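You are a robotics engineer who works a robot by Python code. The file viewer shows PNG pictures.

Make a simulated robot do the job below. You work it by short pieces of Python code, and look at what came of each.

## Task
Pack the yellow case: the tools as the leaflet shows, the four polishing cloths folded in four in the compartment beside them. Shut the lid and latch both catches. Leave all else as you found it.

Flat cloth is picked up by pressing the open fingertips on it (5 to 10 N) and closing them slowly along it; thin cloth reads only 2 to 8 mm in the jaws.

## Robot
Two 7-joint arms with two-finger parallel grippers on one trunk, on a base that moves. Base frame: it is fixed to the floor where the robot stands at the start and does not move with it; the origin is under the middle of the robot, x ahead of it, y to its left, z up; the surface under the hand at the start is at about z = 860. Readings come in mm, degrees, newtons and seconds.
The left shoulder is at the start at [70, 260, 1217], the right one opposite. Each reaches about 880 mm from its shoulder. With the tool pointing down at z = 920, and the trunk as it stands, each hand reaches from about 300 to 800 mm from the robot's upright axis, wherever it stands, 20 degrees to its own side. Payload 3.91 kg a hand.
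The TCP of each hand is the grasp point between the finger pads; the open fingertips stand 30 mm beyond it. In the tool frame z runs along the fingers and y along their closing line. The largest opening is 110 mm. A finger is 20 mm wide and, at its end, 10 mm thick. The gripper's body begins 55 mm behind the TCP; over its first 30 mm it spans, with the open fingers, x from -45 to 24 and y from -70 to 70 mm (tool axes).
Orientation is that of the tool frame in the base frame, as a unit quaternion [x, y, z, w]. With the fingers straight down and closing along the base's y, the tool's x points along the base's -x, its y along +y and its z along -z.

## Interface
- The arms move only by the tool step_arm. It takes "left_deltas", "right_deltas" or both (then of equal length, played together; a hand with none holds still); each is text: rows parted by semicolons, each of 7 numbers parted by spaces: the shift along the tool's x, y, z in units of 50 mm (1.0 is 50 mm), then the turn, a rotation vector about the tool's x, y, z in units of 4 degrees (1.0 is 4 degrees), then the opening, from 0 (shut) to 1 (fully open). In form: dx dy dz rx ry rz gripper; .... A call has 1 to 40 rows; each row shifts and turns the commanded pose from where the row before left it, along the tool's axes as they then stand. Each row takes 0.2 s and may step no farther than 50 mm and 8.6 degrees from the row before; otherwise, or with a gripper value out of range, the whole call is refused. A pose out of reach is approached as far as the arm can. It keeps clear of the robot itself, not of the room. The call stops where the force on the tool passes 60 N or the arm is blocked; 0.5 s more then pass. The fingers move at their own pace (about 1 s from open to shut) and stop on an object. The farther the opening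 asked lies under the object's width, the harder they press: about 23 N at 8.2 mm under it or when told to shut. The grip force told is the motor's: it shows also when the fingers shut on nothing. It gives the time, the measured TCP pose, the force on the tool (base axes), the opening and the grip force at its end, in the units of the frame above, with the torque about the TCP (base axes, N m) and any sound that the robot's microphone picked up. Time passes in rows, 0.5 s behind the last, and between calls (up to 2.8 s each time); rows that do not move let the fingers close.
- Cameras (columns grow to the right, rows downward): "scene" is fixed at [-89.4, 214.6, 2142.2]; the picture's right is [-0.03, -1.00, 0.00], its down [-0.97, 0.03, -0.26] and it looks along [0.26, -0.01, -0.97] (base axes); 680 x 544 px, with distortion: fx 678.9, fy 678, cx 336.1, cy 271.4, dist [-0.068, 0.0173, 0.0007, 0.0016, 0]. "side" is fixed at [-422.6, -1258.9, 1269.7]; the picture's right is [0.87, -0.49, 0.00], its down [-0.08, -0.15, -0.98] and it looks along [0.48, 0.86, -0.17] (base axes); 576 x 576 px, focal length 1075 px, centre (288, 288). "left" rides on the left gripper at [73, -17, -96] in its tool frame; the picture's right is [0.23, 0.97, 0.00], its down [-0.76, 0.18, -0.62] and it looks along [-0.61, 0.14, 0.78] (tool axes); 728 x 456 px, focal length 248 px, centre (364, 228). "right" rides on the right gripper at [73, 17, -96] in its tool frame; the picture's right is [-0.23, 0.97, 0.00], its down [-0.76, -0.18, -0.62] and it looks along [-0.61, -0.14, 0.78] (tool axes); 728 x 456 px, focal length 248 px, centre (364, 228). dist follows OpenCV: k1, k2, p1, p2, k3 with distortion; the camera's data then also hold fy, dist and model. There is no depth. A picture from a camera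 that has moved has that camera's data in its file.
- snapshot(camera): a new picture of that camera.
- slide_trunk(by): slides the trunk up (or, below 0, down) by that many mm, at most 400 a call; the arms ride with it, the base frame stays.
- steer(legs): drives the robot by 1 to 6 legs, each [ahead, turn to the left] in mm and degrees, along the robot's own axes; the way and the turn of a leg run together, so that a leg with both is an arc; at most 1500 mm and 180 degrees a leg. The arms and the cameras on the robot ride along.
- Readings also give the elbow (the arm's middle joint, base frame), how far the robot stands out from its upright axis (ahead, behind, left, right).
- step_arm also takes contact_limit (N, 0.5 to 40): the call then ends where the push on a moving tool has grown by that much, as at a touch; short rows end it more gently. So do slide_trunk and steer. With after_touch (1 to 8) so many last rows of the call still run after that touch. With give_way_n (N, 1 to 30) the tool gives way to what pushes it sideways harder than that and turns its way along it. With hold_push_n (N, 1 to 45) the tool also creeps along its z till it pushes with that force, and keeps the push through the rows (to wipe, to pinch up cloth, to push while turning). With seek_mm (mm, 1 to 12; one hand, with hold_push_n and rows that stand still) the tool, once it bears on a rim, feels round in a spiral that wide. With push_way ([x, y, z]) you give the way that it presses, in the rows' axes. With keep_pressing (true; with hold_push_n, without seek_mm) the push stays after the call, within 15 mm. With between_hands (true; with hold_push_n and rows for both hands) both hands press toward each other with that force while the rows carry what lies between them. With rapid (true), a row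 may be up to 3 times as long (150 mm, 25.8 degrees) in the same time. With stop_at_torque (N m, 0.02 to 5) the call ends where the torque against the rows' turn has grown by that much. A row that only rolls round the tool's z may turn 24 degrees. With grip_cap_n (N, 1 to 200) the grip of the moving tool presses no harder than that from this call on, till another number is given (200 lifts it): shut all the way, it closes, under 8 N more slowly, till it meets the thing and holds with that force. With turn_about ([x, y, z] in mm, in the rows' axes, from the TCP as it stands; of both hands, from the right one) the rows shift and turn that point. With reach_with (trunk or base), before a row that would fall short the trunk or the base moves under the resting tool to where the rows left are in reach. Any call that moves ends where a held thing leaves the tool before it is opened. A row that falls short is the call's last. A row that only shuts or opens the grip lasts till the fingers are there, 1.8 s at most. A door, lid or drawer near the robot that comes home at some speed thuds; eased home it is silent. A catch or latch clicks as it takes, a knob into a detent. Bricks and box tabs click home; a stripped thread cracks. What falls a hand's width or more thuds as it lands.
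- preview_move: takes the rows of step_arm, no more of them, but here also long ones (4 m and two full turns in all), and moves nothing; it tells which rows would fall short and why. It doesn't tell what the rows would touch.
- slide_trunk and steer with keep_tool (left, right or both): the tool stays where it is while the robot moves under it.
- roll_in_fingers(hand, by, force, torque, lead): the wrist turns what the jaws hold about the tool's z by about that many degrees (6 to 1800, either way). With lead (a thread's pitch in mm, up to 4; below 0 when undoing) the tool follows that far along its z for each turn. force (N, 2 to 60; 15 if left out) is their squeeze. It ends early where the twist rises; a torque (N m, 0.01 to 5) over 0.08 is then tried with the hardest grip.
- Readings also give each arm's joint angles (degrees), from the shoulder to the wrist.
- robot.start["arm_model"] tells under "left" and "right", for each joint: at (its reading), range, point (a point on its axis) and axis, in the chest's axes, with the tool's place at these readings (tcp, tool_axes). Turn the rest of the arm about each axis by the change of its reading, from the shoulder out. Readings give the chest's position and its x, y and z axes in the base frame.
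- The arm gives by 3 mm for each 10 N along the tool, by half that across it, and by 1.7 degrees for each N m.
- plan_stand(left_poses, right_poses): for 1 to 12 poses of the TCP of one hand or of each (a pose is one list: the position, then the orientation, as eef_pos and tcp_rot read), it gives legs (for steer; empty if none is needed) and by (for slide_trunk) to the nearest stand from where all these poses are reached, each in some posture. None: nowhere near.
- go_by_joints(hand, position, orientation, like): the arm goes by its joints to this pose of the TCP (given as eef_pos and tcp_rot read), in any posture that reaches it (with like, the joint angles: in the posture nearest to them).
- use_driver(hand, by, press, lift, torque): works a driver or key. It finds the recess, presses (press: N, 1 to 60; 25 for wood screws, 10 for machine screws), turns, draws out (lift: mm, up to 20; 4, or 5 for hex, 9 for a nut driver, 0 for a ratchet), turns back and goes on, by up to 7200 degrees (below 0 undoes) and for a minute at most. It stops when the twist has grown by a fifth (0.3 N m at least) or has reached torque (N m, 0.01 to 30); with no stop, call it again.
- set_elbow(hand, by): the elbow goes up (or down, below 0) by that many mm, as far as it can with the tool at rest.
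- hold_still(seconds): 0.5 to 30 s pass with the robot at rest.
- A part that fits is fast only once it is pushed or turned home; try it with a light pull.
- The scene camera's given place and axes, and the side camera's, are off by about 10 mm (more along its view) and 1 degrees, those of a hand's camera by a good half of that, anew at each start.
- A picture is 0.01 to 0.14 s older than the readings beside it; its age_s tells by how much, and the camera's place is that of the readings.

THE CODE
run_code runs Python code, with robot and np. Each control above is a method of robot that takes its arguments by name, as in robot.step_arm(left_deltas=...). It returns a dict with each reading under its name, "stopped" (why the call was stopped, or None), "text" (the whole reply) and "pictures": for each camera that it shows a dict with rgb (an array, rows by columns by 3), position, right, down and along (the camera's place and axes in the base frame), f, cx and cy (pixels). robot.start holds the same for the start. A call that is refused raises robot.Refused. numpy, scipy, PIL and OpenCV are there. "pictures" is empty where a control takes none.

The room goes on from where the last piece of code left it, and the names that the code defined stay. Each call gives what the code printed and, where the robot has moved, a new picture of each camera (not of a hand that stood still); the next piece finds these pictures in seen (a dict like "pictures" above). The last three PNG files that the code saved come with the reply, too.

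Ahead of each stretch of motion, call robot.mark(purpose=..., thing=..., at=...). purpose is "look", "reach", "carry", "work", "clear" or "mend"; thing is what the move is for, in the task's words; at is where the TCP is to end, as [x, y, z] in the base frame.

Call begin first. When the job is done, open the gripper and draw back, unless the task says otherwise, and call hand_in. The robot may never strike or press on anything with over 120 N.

Request:
begin()

```text
The code runs in /workdir/runs/start0.
clock: 0.0
left_eef_pos: [384.6, 503.1, 1104.1]
left_tcp_rot: [0.0, 1.0, 0.0, 0.0]
left_ft_force: [0.0, 0.0, 0.0]
left_moment: [0.0, 0.0, 0.0]
left_grip_width: 110.1
left_gripper_force: 0.1
left_joint angles: [-14.8, 123.9, 13.5, 117.2, -70.3, 26.9, 130.5]
left_elbow: [155.0, 570.0, 1419.0]
right_eef_pos: [522.1, 74.1, 1134.1]
right_tcp_rot: [0.0, 1.0, 0.0, 0.0]
right_ft_force: [0.0, 0.0, 0.0]
right_moment: [0.0, 0.0, 0.0]
right_grip_width: 110.1
right_gripper_force: 0.0
right_joint angles: [132.8, -17.4, -128.3, 74.2, -47.4, 52.3, -172.1]
right_elbow: [343.0, -124.0, 1443.0]
trunk travel left (down, up): [-727.0, 213.0]
robot x, y, heading: [-0.5, -0.9, 0.3]
stands out: [570.0, 280.0, 650.0, 330.0]
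chest position: [0.2, 0.3, 1216.9]
chest axes: [[1.0, 0.0, -0.0001], [0.0, 1.0, -0.0003], [0.0001, 0.0003, 1.0]]
at 0 s; pictures: scene, right, left, side
```

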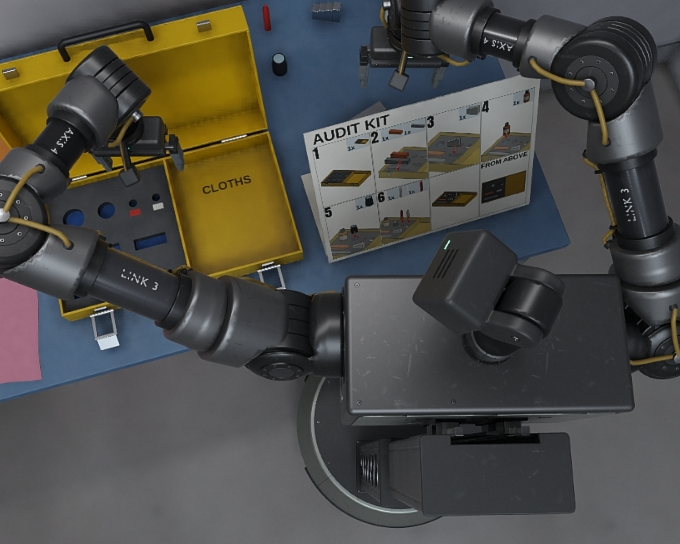

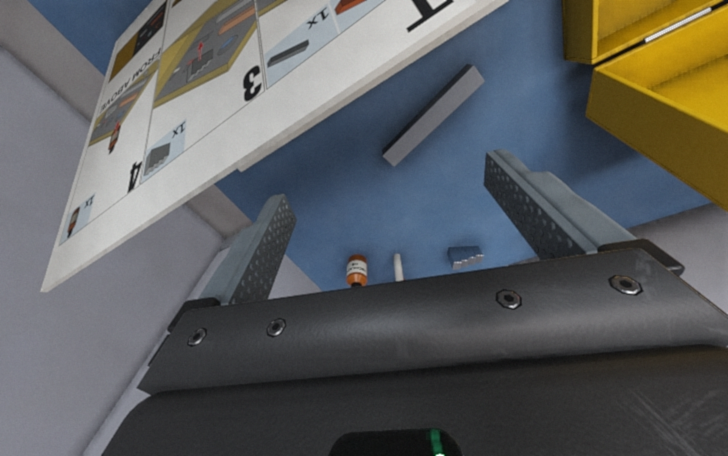

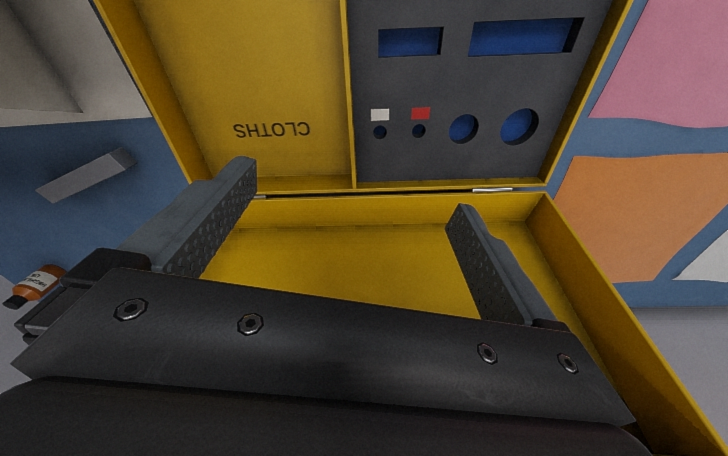

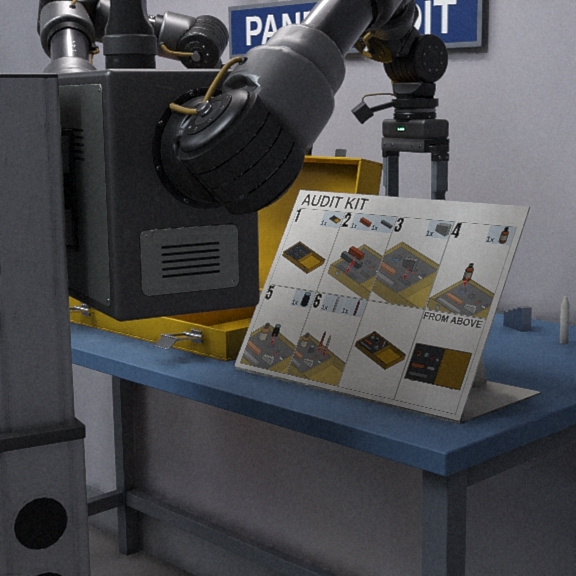

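```python
import numpy as np, cv2, os
from PIL import Image
print(os.getcwd())
print(robot.start.keys())
P=robot.start['pictures']
for k,v in P.items():
    print(k,{a:(b if a!='rgb' else b.shape) for a,b in v.items()})
def crop(p,box,s,name):
    im=Image.fromarray(p['rgb'] if isinstance(p,dict) else p).crop(box)
    im=im.resize((int(im.width*s),int(im.height*s)),Image.LANCZOS); im.save(name)
crop(P['scene'],(290,70,560,280),5,'a.png')
crop(P['side'],(225,180,545,430),4.5,'b.png')
crop(P['scene'],(0,0,340,400),3,'c.png')
print(robot.start['arm_model'])
print([m for m in dir(robot) if not m.startswith('_')])
```

```text
/workdir/runs/start0
dict_keys(['stopped', 'text', 'clock', 'left_eef_pos', 'left_tcp_rot', 'left_ft_force', 'left_moment', 'left_grip_width', 'left_gripper_force', 'left_joint angles', 'left_elbow', 'right_eef_pos', 'right_tcp_rot', 'right_ft_force', 'right_moment', 'right_grip_width', 'right_gripper_force', 'right_joint angles', 'right_elbow', 'trunk travel left (down, up)', 'robot x, y, heading', 'stands out', 'chest position', 'chest axes', 'pictures', 'arm_model'])
scene {'position': array([ -89.4,  214.6, 2142.2]), 'right': array([-0.0321, -0.9995,  0.    ]), 'down': array([-0.966 ,  0.031 , -0.2568]), 'along': array([ 0.2567, -0.0082, -0.9665]), 'f': 678.9, 'cx': 336.1, 'cy': 271.4, 'fy': 678.0, 'dist': array([-0.068 ,  0.0173,  0.0007,  0.0016,  0.    ]), 'model': 'radial', 'age_s': 0.025, 'rgb': (544, 680, 3)}
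right {'position': array([ 449.6,   91.1, 1228.9]), 'right': array([2.267e-01, 9.740e-01, 8.000e-04]), 'down': array([ 0.7612, -0.1777,  0.6237]), 'along': array([ 0.6076, -0.1408, -0.7817]), 'f': 247.9, 'cx': 364.0, 'cy': 228.0, 'age_s': 0.052, 'rgb': (456, 728, 3)}
left {'position': array([ 311.7,  486.2, 1199.8]), 'right': array([-2.267e-01,  9.740e-01,  8.000e-04]), 'down': array([0.7615, 0.1767, 0.6237]), 'along': array([ 0.6073,  0.1419, -0.7818]), 'f': 247.9, 'cx': 364.0, 'cy': 228.0, 'age_s': 0.035, 'rgb': (456, 728, 3)}
side {'position': array([ -422.6, -1258.9,  1269.7]), 'right': array([ 0.8739, -0.4862,  0.    ]), 'down': array([-0.0846, -0.1521, -0.9847]), 'along': array([ 0.4787,  0.8605, -0.174 ]), 'f': 1074.8, 'cx': 288.0, 'cy': 288.0, 'age_s': 0.038, 'rgb': (576, 576, 3)}
{'left': {'at': [-14.8, 123.94, 13.54, 117.22, -70.3, 26.88, 130.5], 'range': [[-66.0, 170.0], [-23.0, 147.0], [-147.0, 147.0], [2.0, 144.0], [-84.0, 84.0], [-115.0, 115.0], [-172.0, 172.0]], 'point': [[69.8, 187.4, 0.1], [69.8, 259.8, 0.2], [86.0, 354.0, 61.5], [154.5, 569.6, 202.6], [361.5, 475.6, 146.8], [384.3, 502.3, 77.7], [384.3, 502.3, 22.7]], 'axis': [[0.0, -1.0, -0.0003], [0.9669, 0.0001, -0.2553], [-0.1426, -0.8295, -0.5401], [0.0203, 0.5431, -0.8394], [-0.5794, -0.6778, -0.4526], [-0.7602, 0.6497, 0.0004], [-0.0001, -0.0007, 1.0]], 'slides': [False, False, False, False, False, False, False], 'tcp': [384.3, 502.4, -112.3], 'tool_axes': [[-1.0, 0.0003, -0.0001], [0.0003, 1.0, 0.0007], [0.0001, 0.0007, -1.0]]}, 'right': {'at': [132.81, -17.43, -128.26, 74.17, -47.37, 52.28, -172.14], 'range': [[-66.0, 170.0], [-23.0, 147.0], [-147.0, 147.0], [2.0, 144.0], [-84.0, 84.0], [-115.0, 115.0], [-172.0, 172.0]], 'point': [[69.8, -188.1, 0.0], [69.8, -260.5, 0.0], [149.3, -226.5, 73.6],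 [342.3, -124.0, 226.4], [460.9, 64.9, 154.9], [521.6, 73.3, 107.5], [521.7, 73.3, 52.5]], 'axis': [[0.0, -1.0, -0.0003], [0.6797, 0.0002, -0.7335], [0.6998, 0.2994, 0.6486], [-0.6698, 0.5906, 0.4501], [0.6055, 0.0836, 0.7914], [-0.1374, 0.9905, 0.0004], [0.0005, 0.0005, -1.0]], 'slides': [False, False, False, False, False, False, False], 'tcp': [521.7, 73.4, -82.5], 'tool_axes': [[-1.0, -0.0006, -0.0005], [-0.0006, 1.0, 0.0005], [0.0005, 0.0005, -1.0]]}}
['Refused', 'start']
at 0 s; pictures: a.png, b.png, c.png
```

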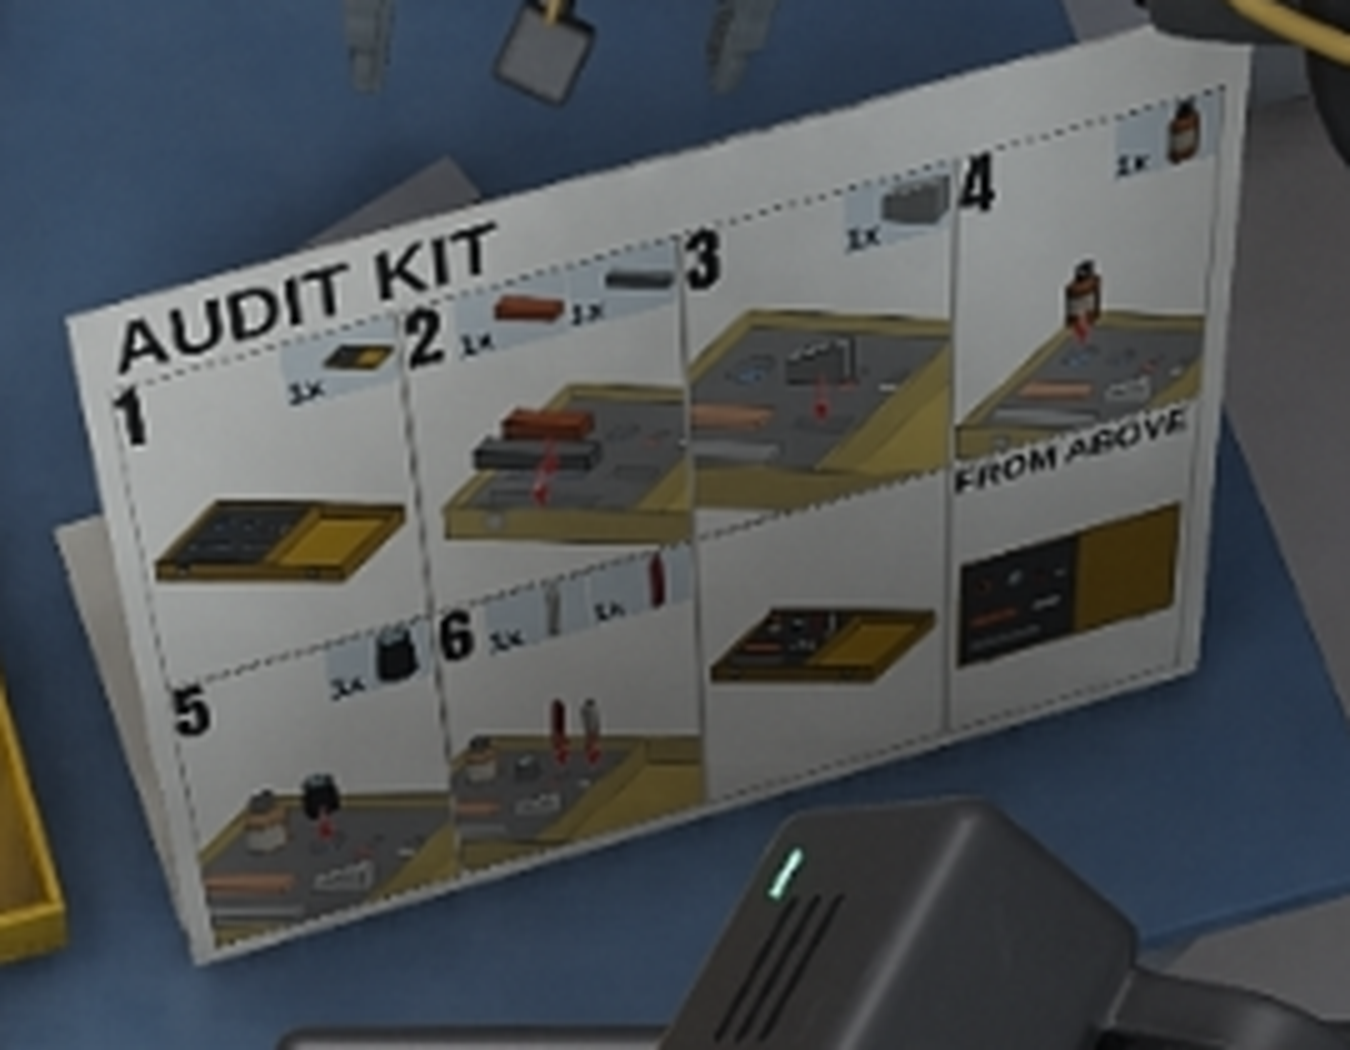

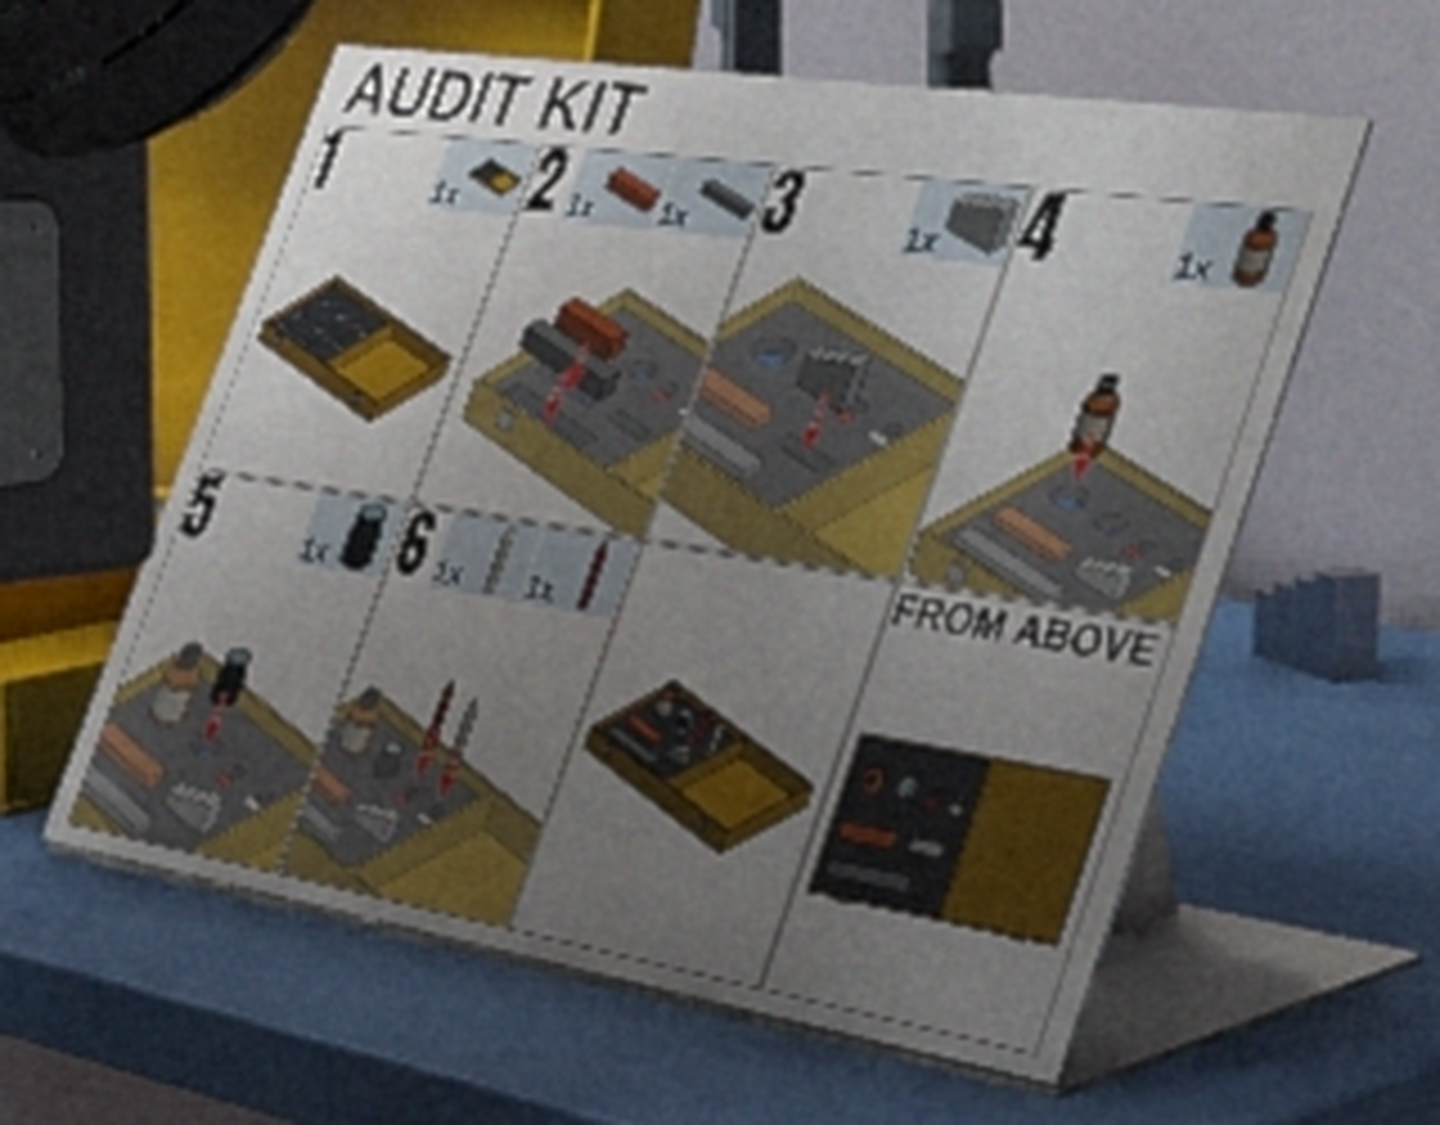

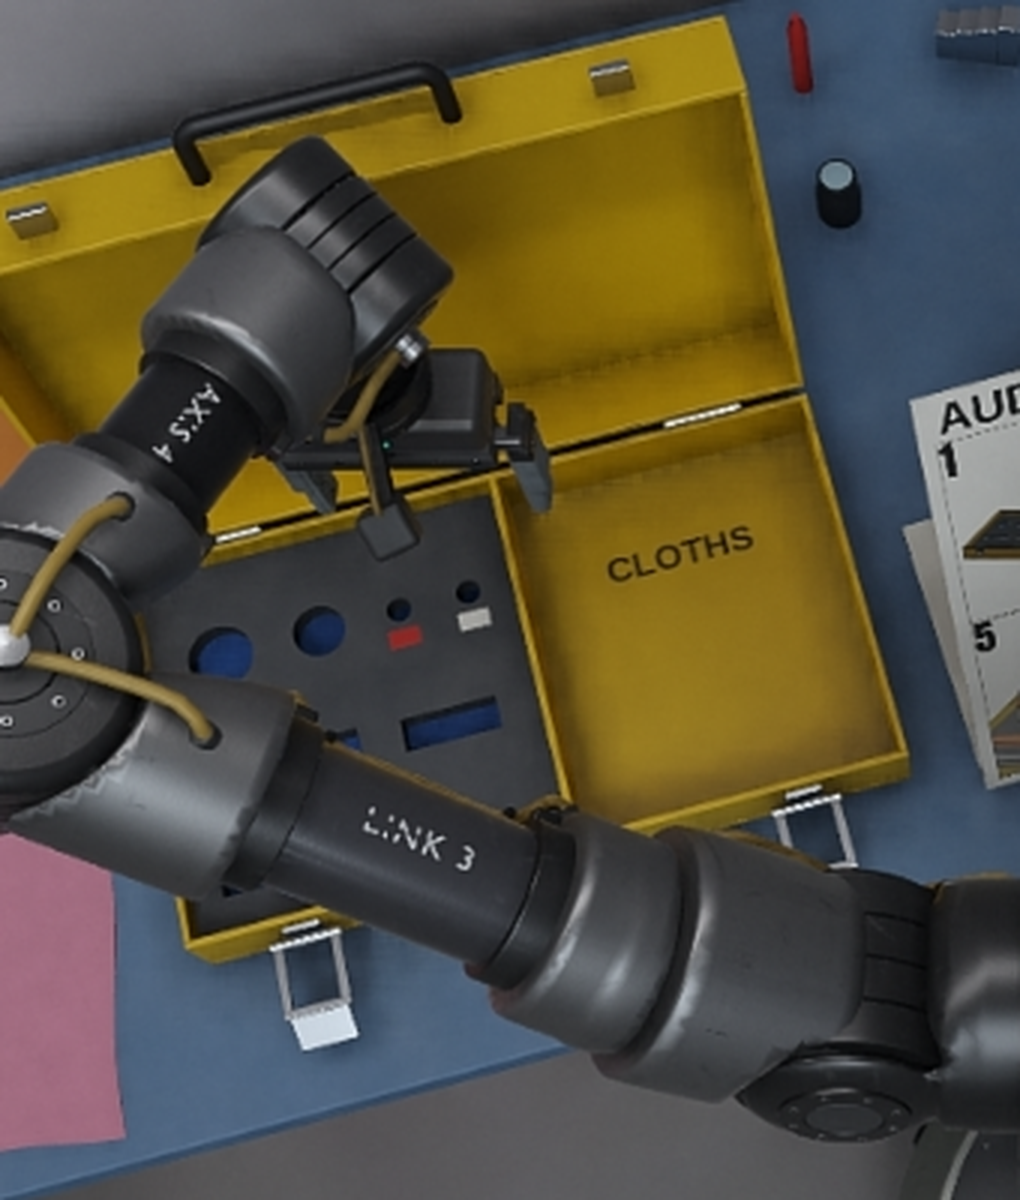

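```python
from scipy.spatial.transform import Rotation as Rot
def KD(p):
    K=np.array([[p['f'],0,p['cx']],[0,p.get('fy',p['f']),p['cy']],[0,0,1.]])
    D=np.array(p.get('dist',np.zeros(5)),float)
    return K,D
def Rm(p): 
    M=np.array([p['right'],p['down'],p['along']],float)
    U,_,Vt=np.linalg.svd(M); return U@Vt
def ray(p,u,v):
    K,D=KD(p)
    x=cv2.undistortPoints(np.array([[[u,v]]],float),K,D)[0,0]
    d=Rm(p).T@np.array([x[0],x[1],1.]); return d/np.linalg.norm(d)
def hit(p,u,v,z):
    d=ray(p,u,v); o=np.array(p['position'],float); return o+d*(z-o[2])/d[2]
def proj(p,X):
    X=np.atleast_2d(np.array(X,float)); K,D=KD(p)
    c=(X-p['position'])@Rm(p).T
    x=c[:,0]/c[:,2]; y=c[:,1]/c[:,2]; r2=x*x+y*y
    k=1+D[0]*r2+D[1]*r2**2+D[4]*r2**3
    xd=x*k+2*D[2]*x*y+D[3]*(r2+2*x*x); yd=y*k+D[2]*(r2+2*y*y)+2*D[3]*x*y
    o=np.stack([K[0,0]*xd+K[0,2],K[1,1]*yd+K[1,2]],1); o[c[:,2]<=0]=-1e4
    return o
def tri(obs):
    A=np.zeros((3,3));b=np.zeros(3)
    for p,u,v in obs:
        d=ray(p,u,v);M=np.eye(3)-np.outer(d,d);A+=M;b+=M@p['position']
    X=np.linalg.solve(A,b)
    res=[np.linalg.norm(np.cross(X-p['position'],ray(p,u,v))) for p,u,v in obs]
    return X.round(1),np.round(res,1)
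def ortho(p,z,xr,yr,s=1.5,name=None,grid=50,O=np.zeros(2),ang=0):
    # picture: up = +x, left = +y in frame (O,ang)
    W=int((yr[1]-yr[0])*s);H=int((xr[1]-xr[0])*s)
    yy,xx=np.meshgrid(yr[1]-(np.arange(W)+.5)/s,xr[1]-(np.arange(H)+.5)/s)
    c,sn=np.cos(np.radians(ang)),np.sin(np.radians(ang))
    X=np.stack([O[0]+c*xx.ravel()-sn*yy.ravel(),O[1]+sn*xx.ravel()+c*yy.ravel(),np.full(xx.size,z)],1)
    uv=proj(p,X).reshape(H,W,2).astype(np.float32)
    im=cv2.remap(p['rgb'],uv[...,0],uv[...,1],cv2.INTER_CUBIC)
    if grid:
        ov=im.copy()
        for x in np.arange(np.ceil(xr[0]/grid)*grid,xr[1],grid):
            r=int((xr[1]-x)*s); cv2.line(ov,(0,r),(W,r),(0,255,0),1); cv2.putText(im,str(int(x)),(2,r-2),0,0.45,(255,255,255),1); cv2.putText(ov,str(int(x)),(2,r-2),0,0.45,(255,255,255),1)
        for y in np.arange(np.ceil(yr[0]/grid)*grid,yr[1],grid):
            cc=int((yr[1]-y)*s); cv2.line(ov,(cc,0),(cc,H),(0,255,0),1); cv2.putText(im,str(int(y)),(cc+2,12),0,0.45,(255,255,255),1); cv2.putText(ov,str(int(y)),(cc+2,12),0,0.45,(255,255,255),1)
        im=cv2.addWeighted(im,0.7,ov,0.3,0)
    if name: Image.fromarray(im).save(name)
    return im
ortho(P['scene'],860,(-200,900),(-300,1000),1.0,'a.png',100)
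ortho(P['left'],860,(0,1000),(0,1400),1.0,'b.png',100)
ortho(P['right'],860,(200,1100),(-400,600),1.2,'c.png',100)
```

```text
at 0 s; pictures: a.png, b.png, c.png
```

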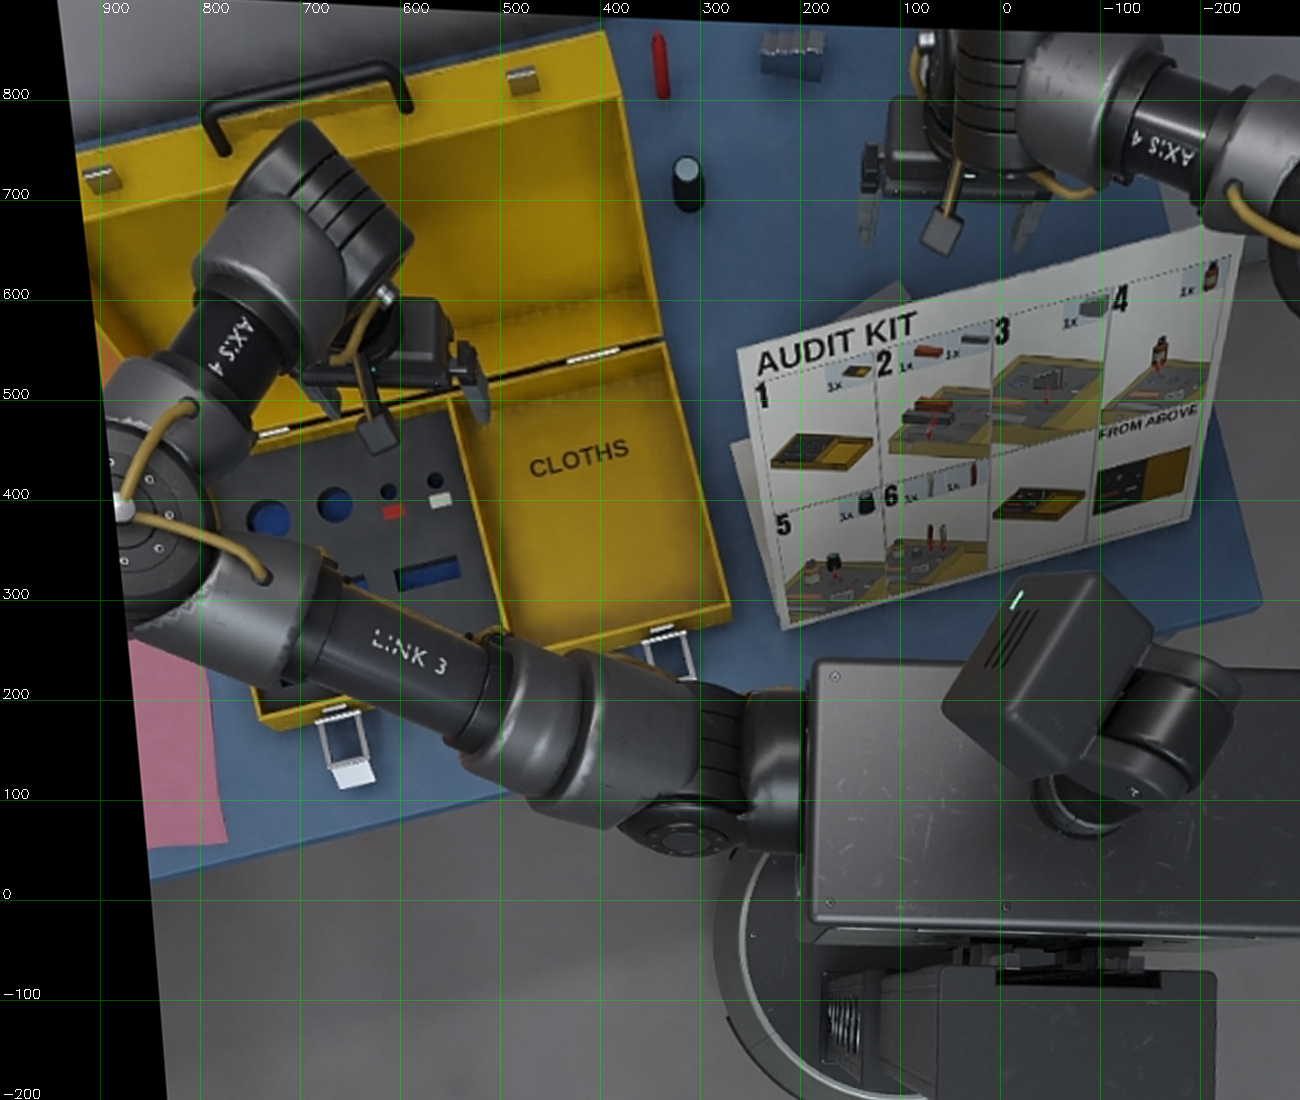

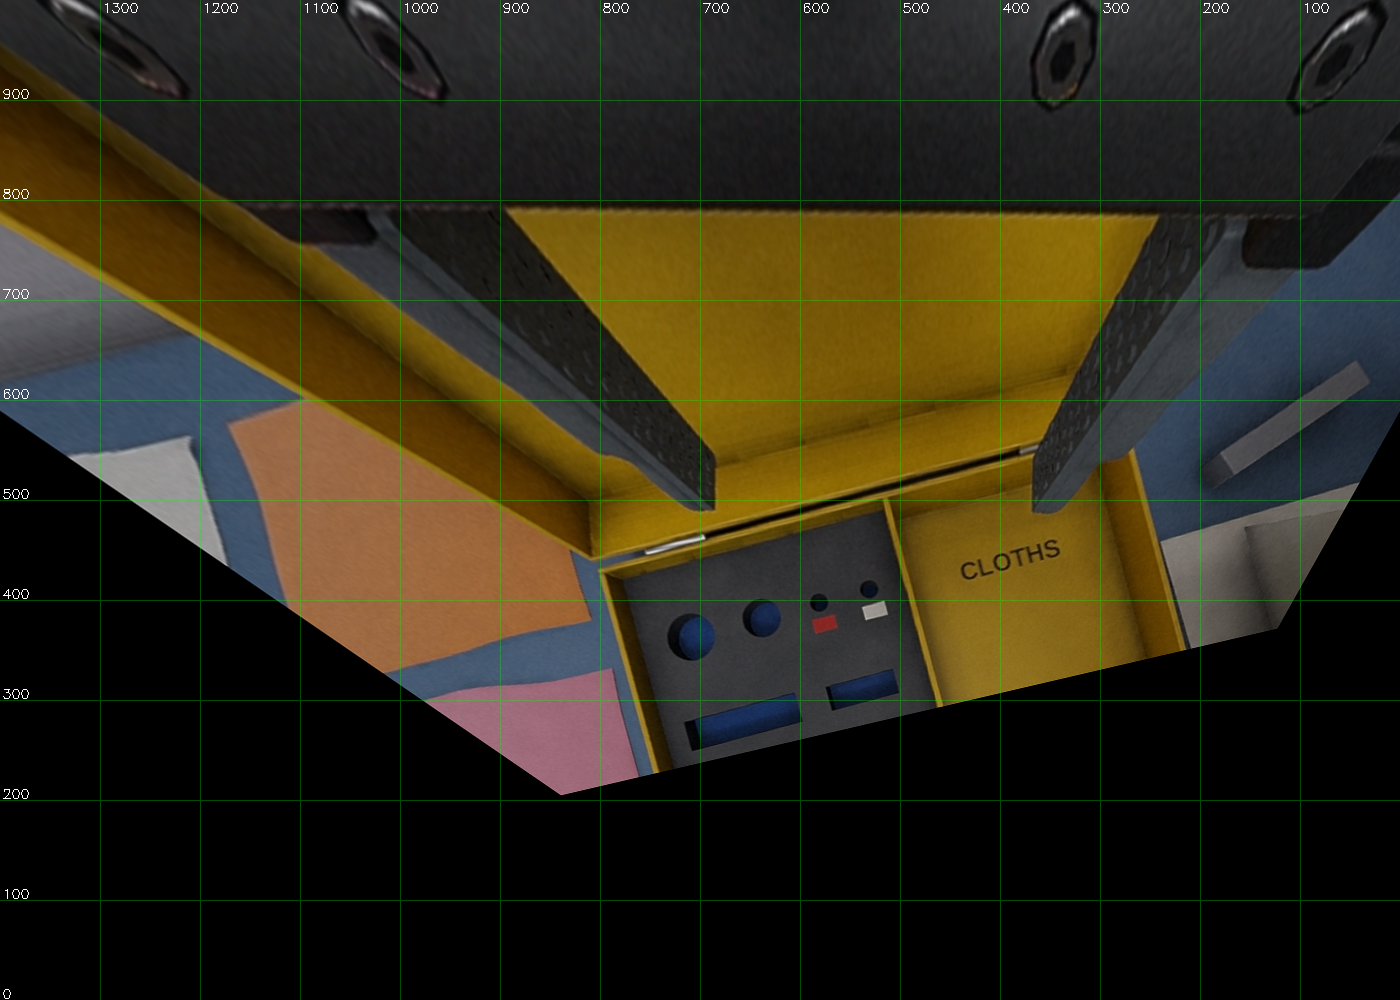

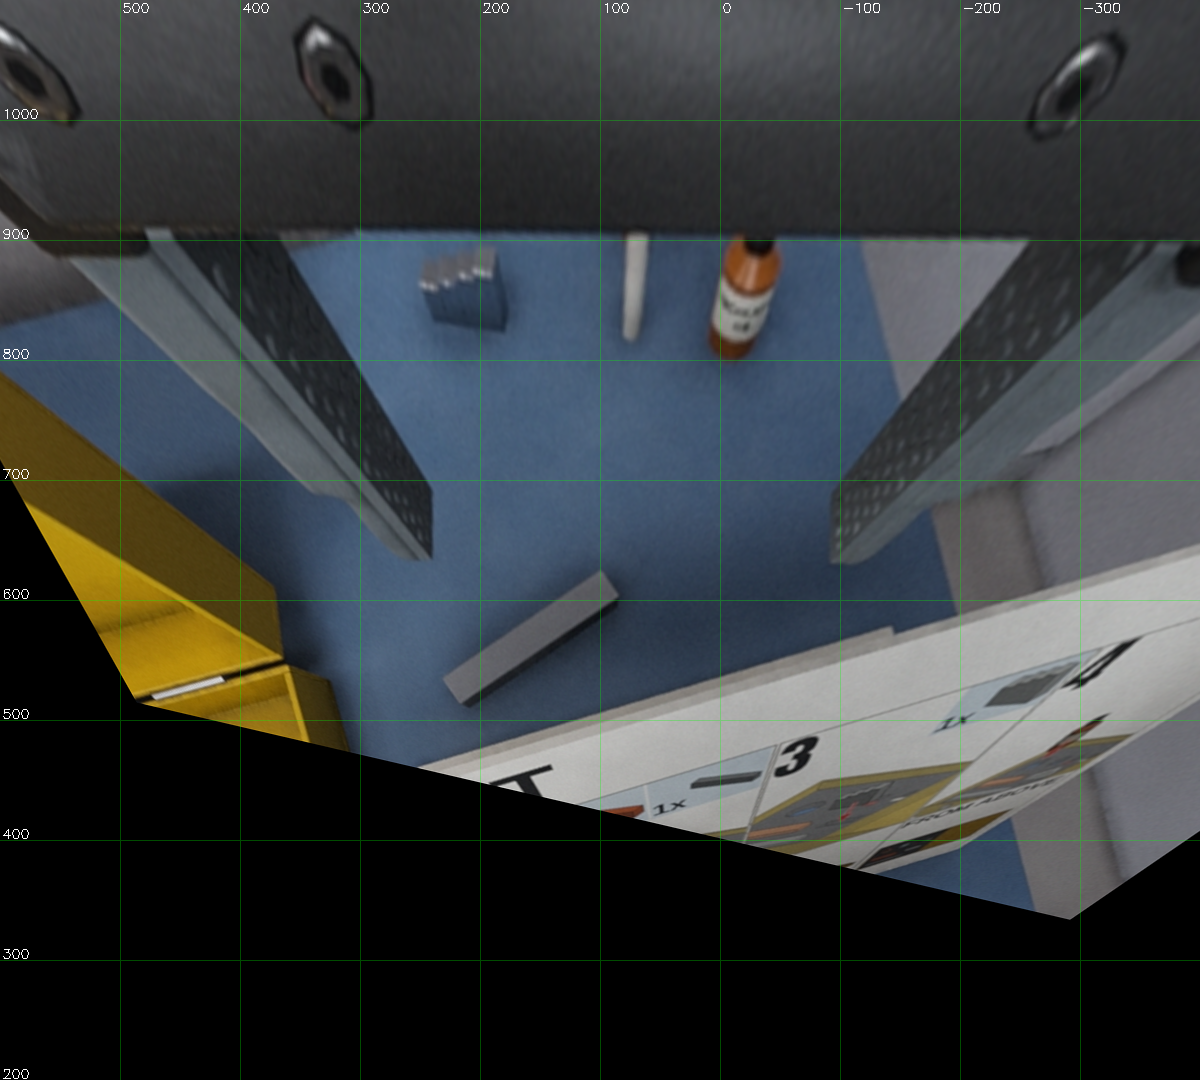

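```python
crop(P['scene'],(40,230,330,380),4.5,'a.png')
crop(P['side'],(50,270,290,400),6,'b.png')
crop(P['left'],(0,0,728,456),2,'c.png')
```

```text
at 0 s; pictures: a.png, b.png, c.png
```

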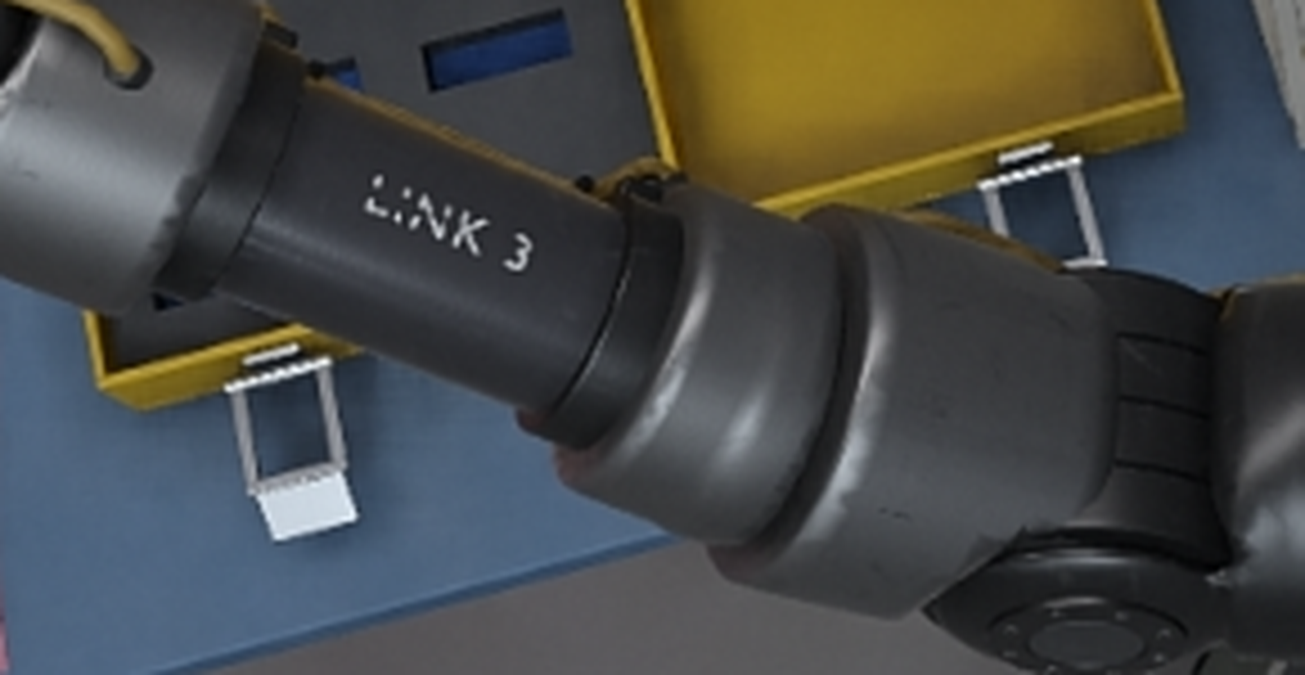

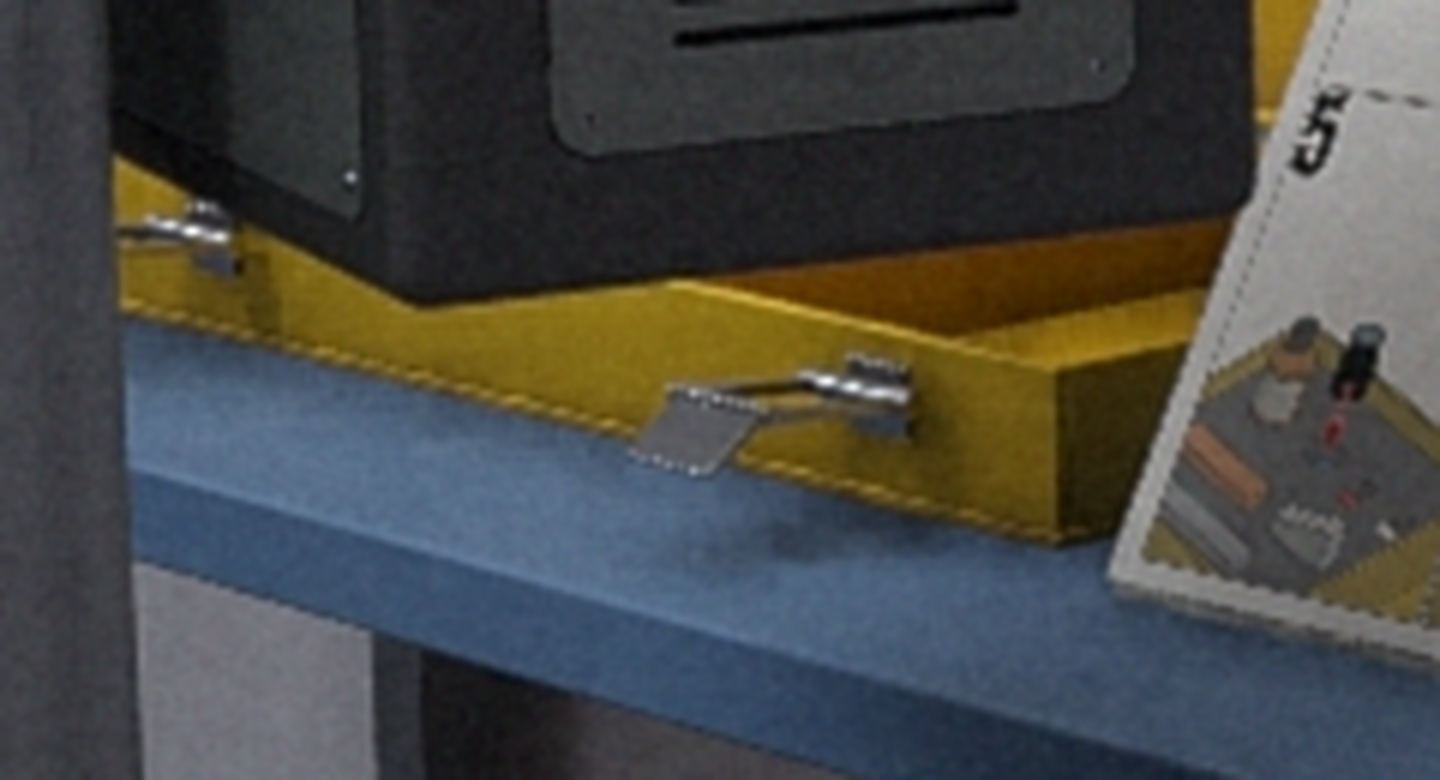

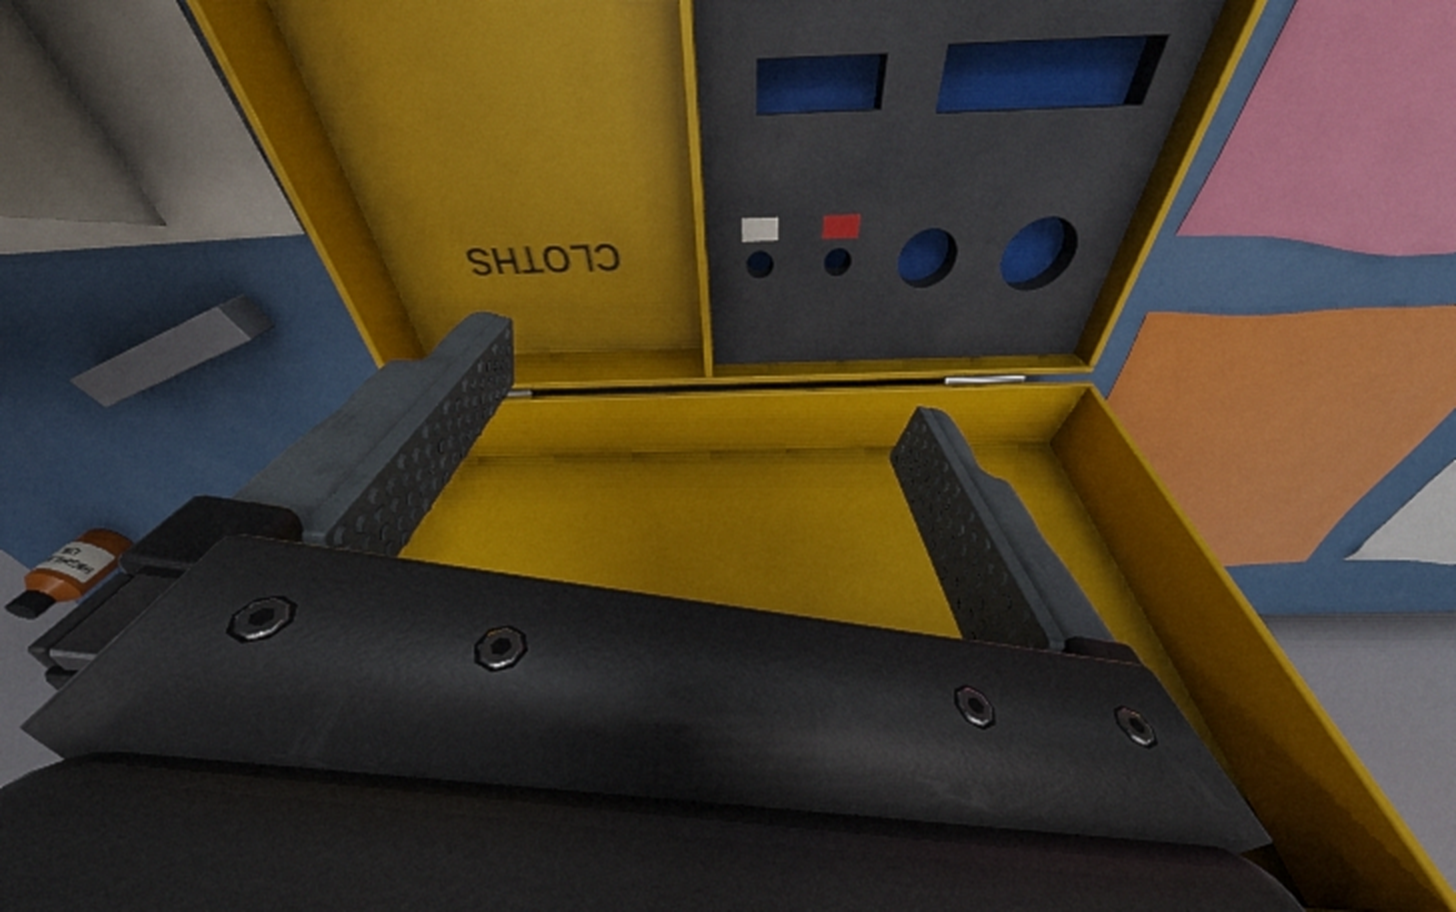

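```python
import time
S,Sd,L0,R0=P['scene'],P['side'],P['left'],P['right']
print('trunk top rear right',tri([(S,635,410),(Sd,106,68)]))
def hitplane(p,u,v,n,d):
    r=ray(p,u,v);o=p['position'];n=np.array(n,float);return (o+r*(d-n@o)/(n@r)).round(1)
for uv in [(106,68),(118,320),(258,305)]: print(hitplane(Sd,*uv,[0,1,0],-190))
print('leaflet TL',tri([(S,303.5,133.5),(Sd,299.7,189.7)]))
print('leaflet TR',tri([(S,540.5,73),(Sd,530,206.5),(R0,41,291)]))
print('leaflet BL',tri([(S,329,263),(Sd,235,367)]))
print('leaflet BR',tri([(S,529.5,203.5),(Sd,460,421)]))
print('case FR top',tri([(S,302.5,251),(Sd,226,331)]))
print('case BR top',tri([(S,268.5,132),(L0,190,180),(R0,594,68)]))
print('table corner',tri([(S,569,242),(Sd,445,455)]))
print('lid top R front',tri([(S,248,31),(Sd,362,161)]))
print('lid top R back',tri([(S,241,5.5),(Sd,382,163)]))
print('white hole',tri([(S,156,197.3),(L0,380,132)]))
print('big hole',tri([(S,74,217.5),(L0,519.5,126.5)]))
print('bar tip',tri([(L0,36,190),(R0,383,155)]),tri([(L0,53,203),(R0,393,166)]))
crop(R0,(300,40,560,300),4,'a.png')
crop(Sd,(240,130,576,400),4,'b.png')
```

```text
trunk top rear right (array([ -43. , -160.9, 1298.4]), array([12.2, 12.2]))
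[ -40.6 -190.  1299.9]
[ -35.3 -190.  1036.7]
[ 132.9 -190.  1037.2]
leaflet TL (array([ 428.3,  248.6, 1121. ]), array([8.8, 8.8]))
leaflet TR (array([ 538.4, -165.4, 1119.2]), array([15.5, 15.5,  0.4]))
leaflet BL (array([284.8, 211.7, 852.7]), array([14.6, 14.6]))
leaflet BR (array([ 398.5, -202.4,  856.1]), array([17.5, 17.5]))
case FR top (array([295.7, 262.2, 899.7]), array([13.1, 13.1]))
case BR top (array([519.6, 317. , 924.1]), array([11.8, 19.1, 13.7]))
table corner (array([ 317.5, -277.1,  846.6]), array([17.9, 17.9]))
lid top R front (array([ 604.6,  337.2, 1156.8]), array([9.1, 9.1]))
lid top R back (array([ 657.9,  350.9, 1151.7]), array([7.5, 7.5]))
white hole (array([ 353.2,  511.4, 1038.5]), array([6.5, 6.5]))
big hole (array([371.1, 720.8, 859. ]), array([12.3, 12.3]))
bar tip (array([583.8,  85.7, 900.4]), array([2.2, 2.2])) (array([603.1,  96.6, 900. ]), array([2., 2.]))
at 0 s; pictures: a.png, b.png
```

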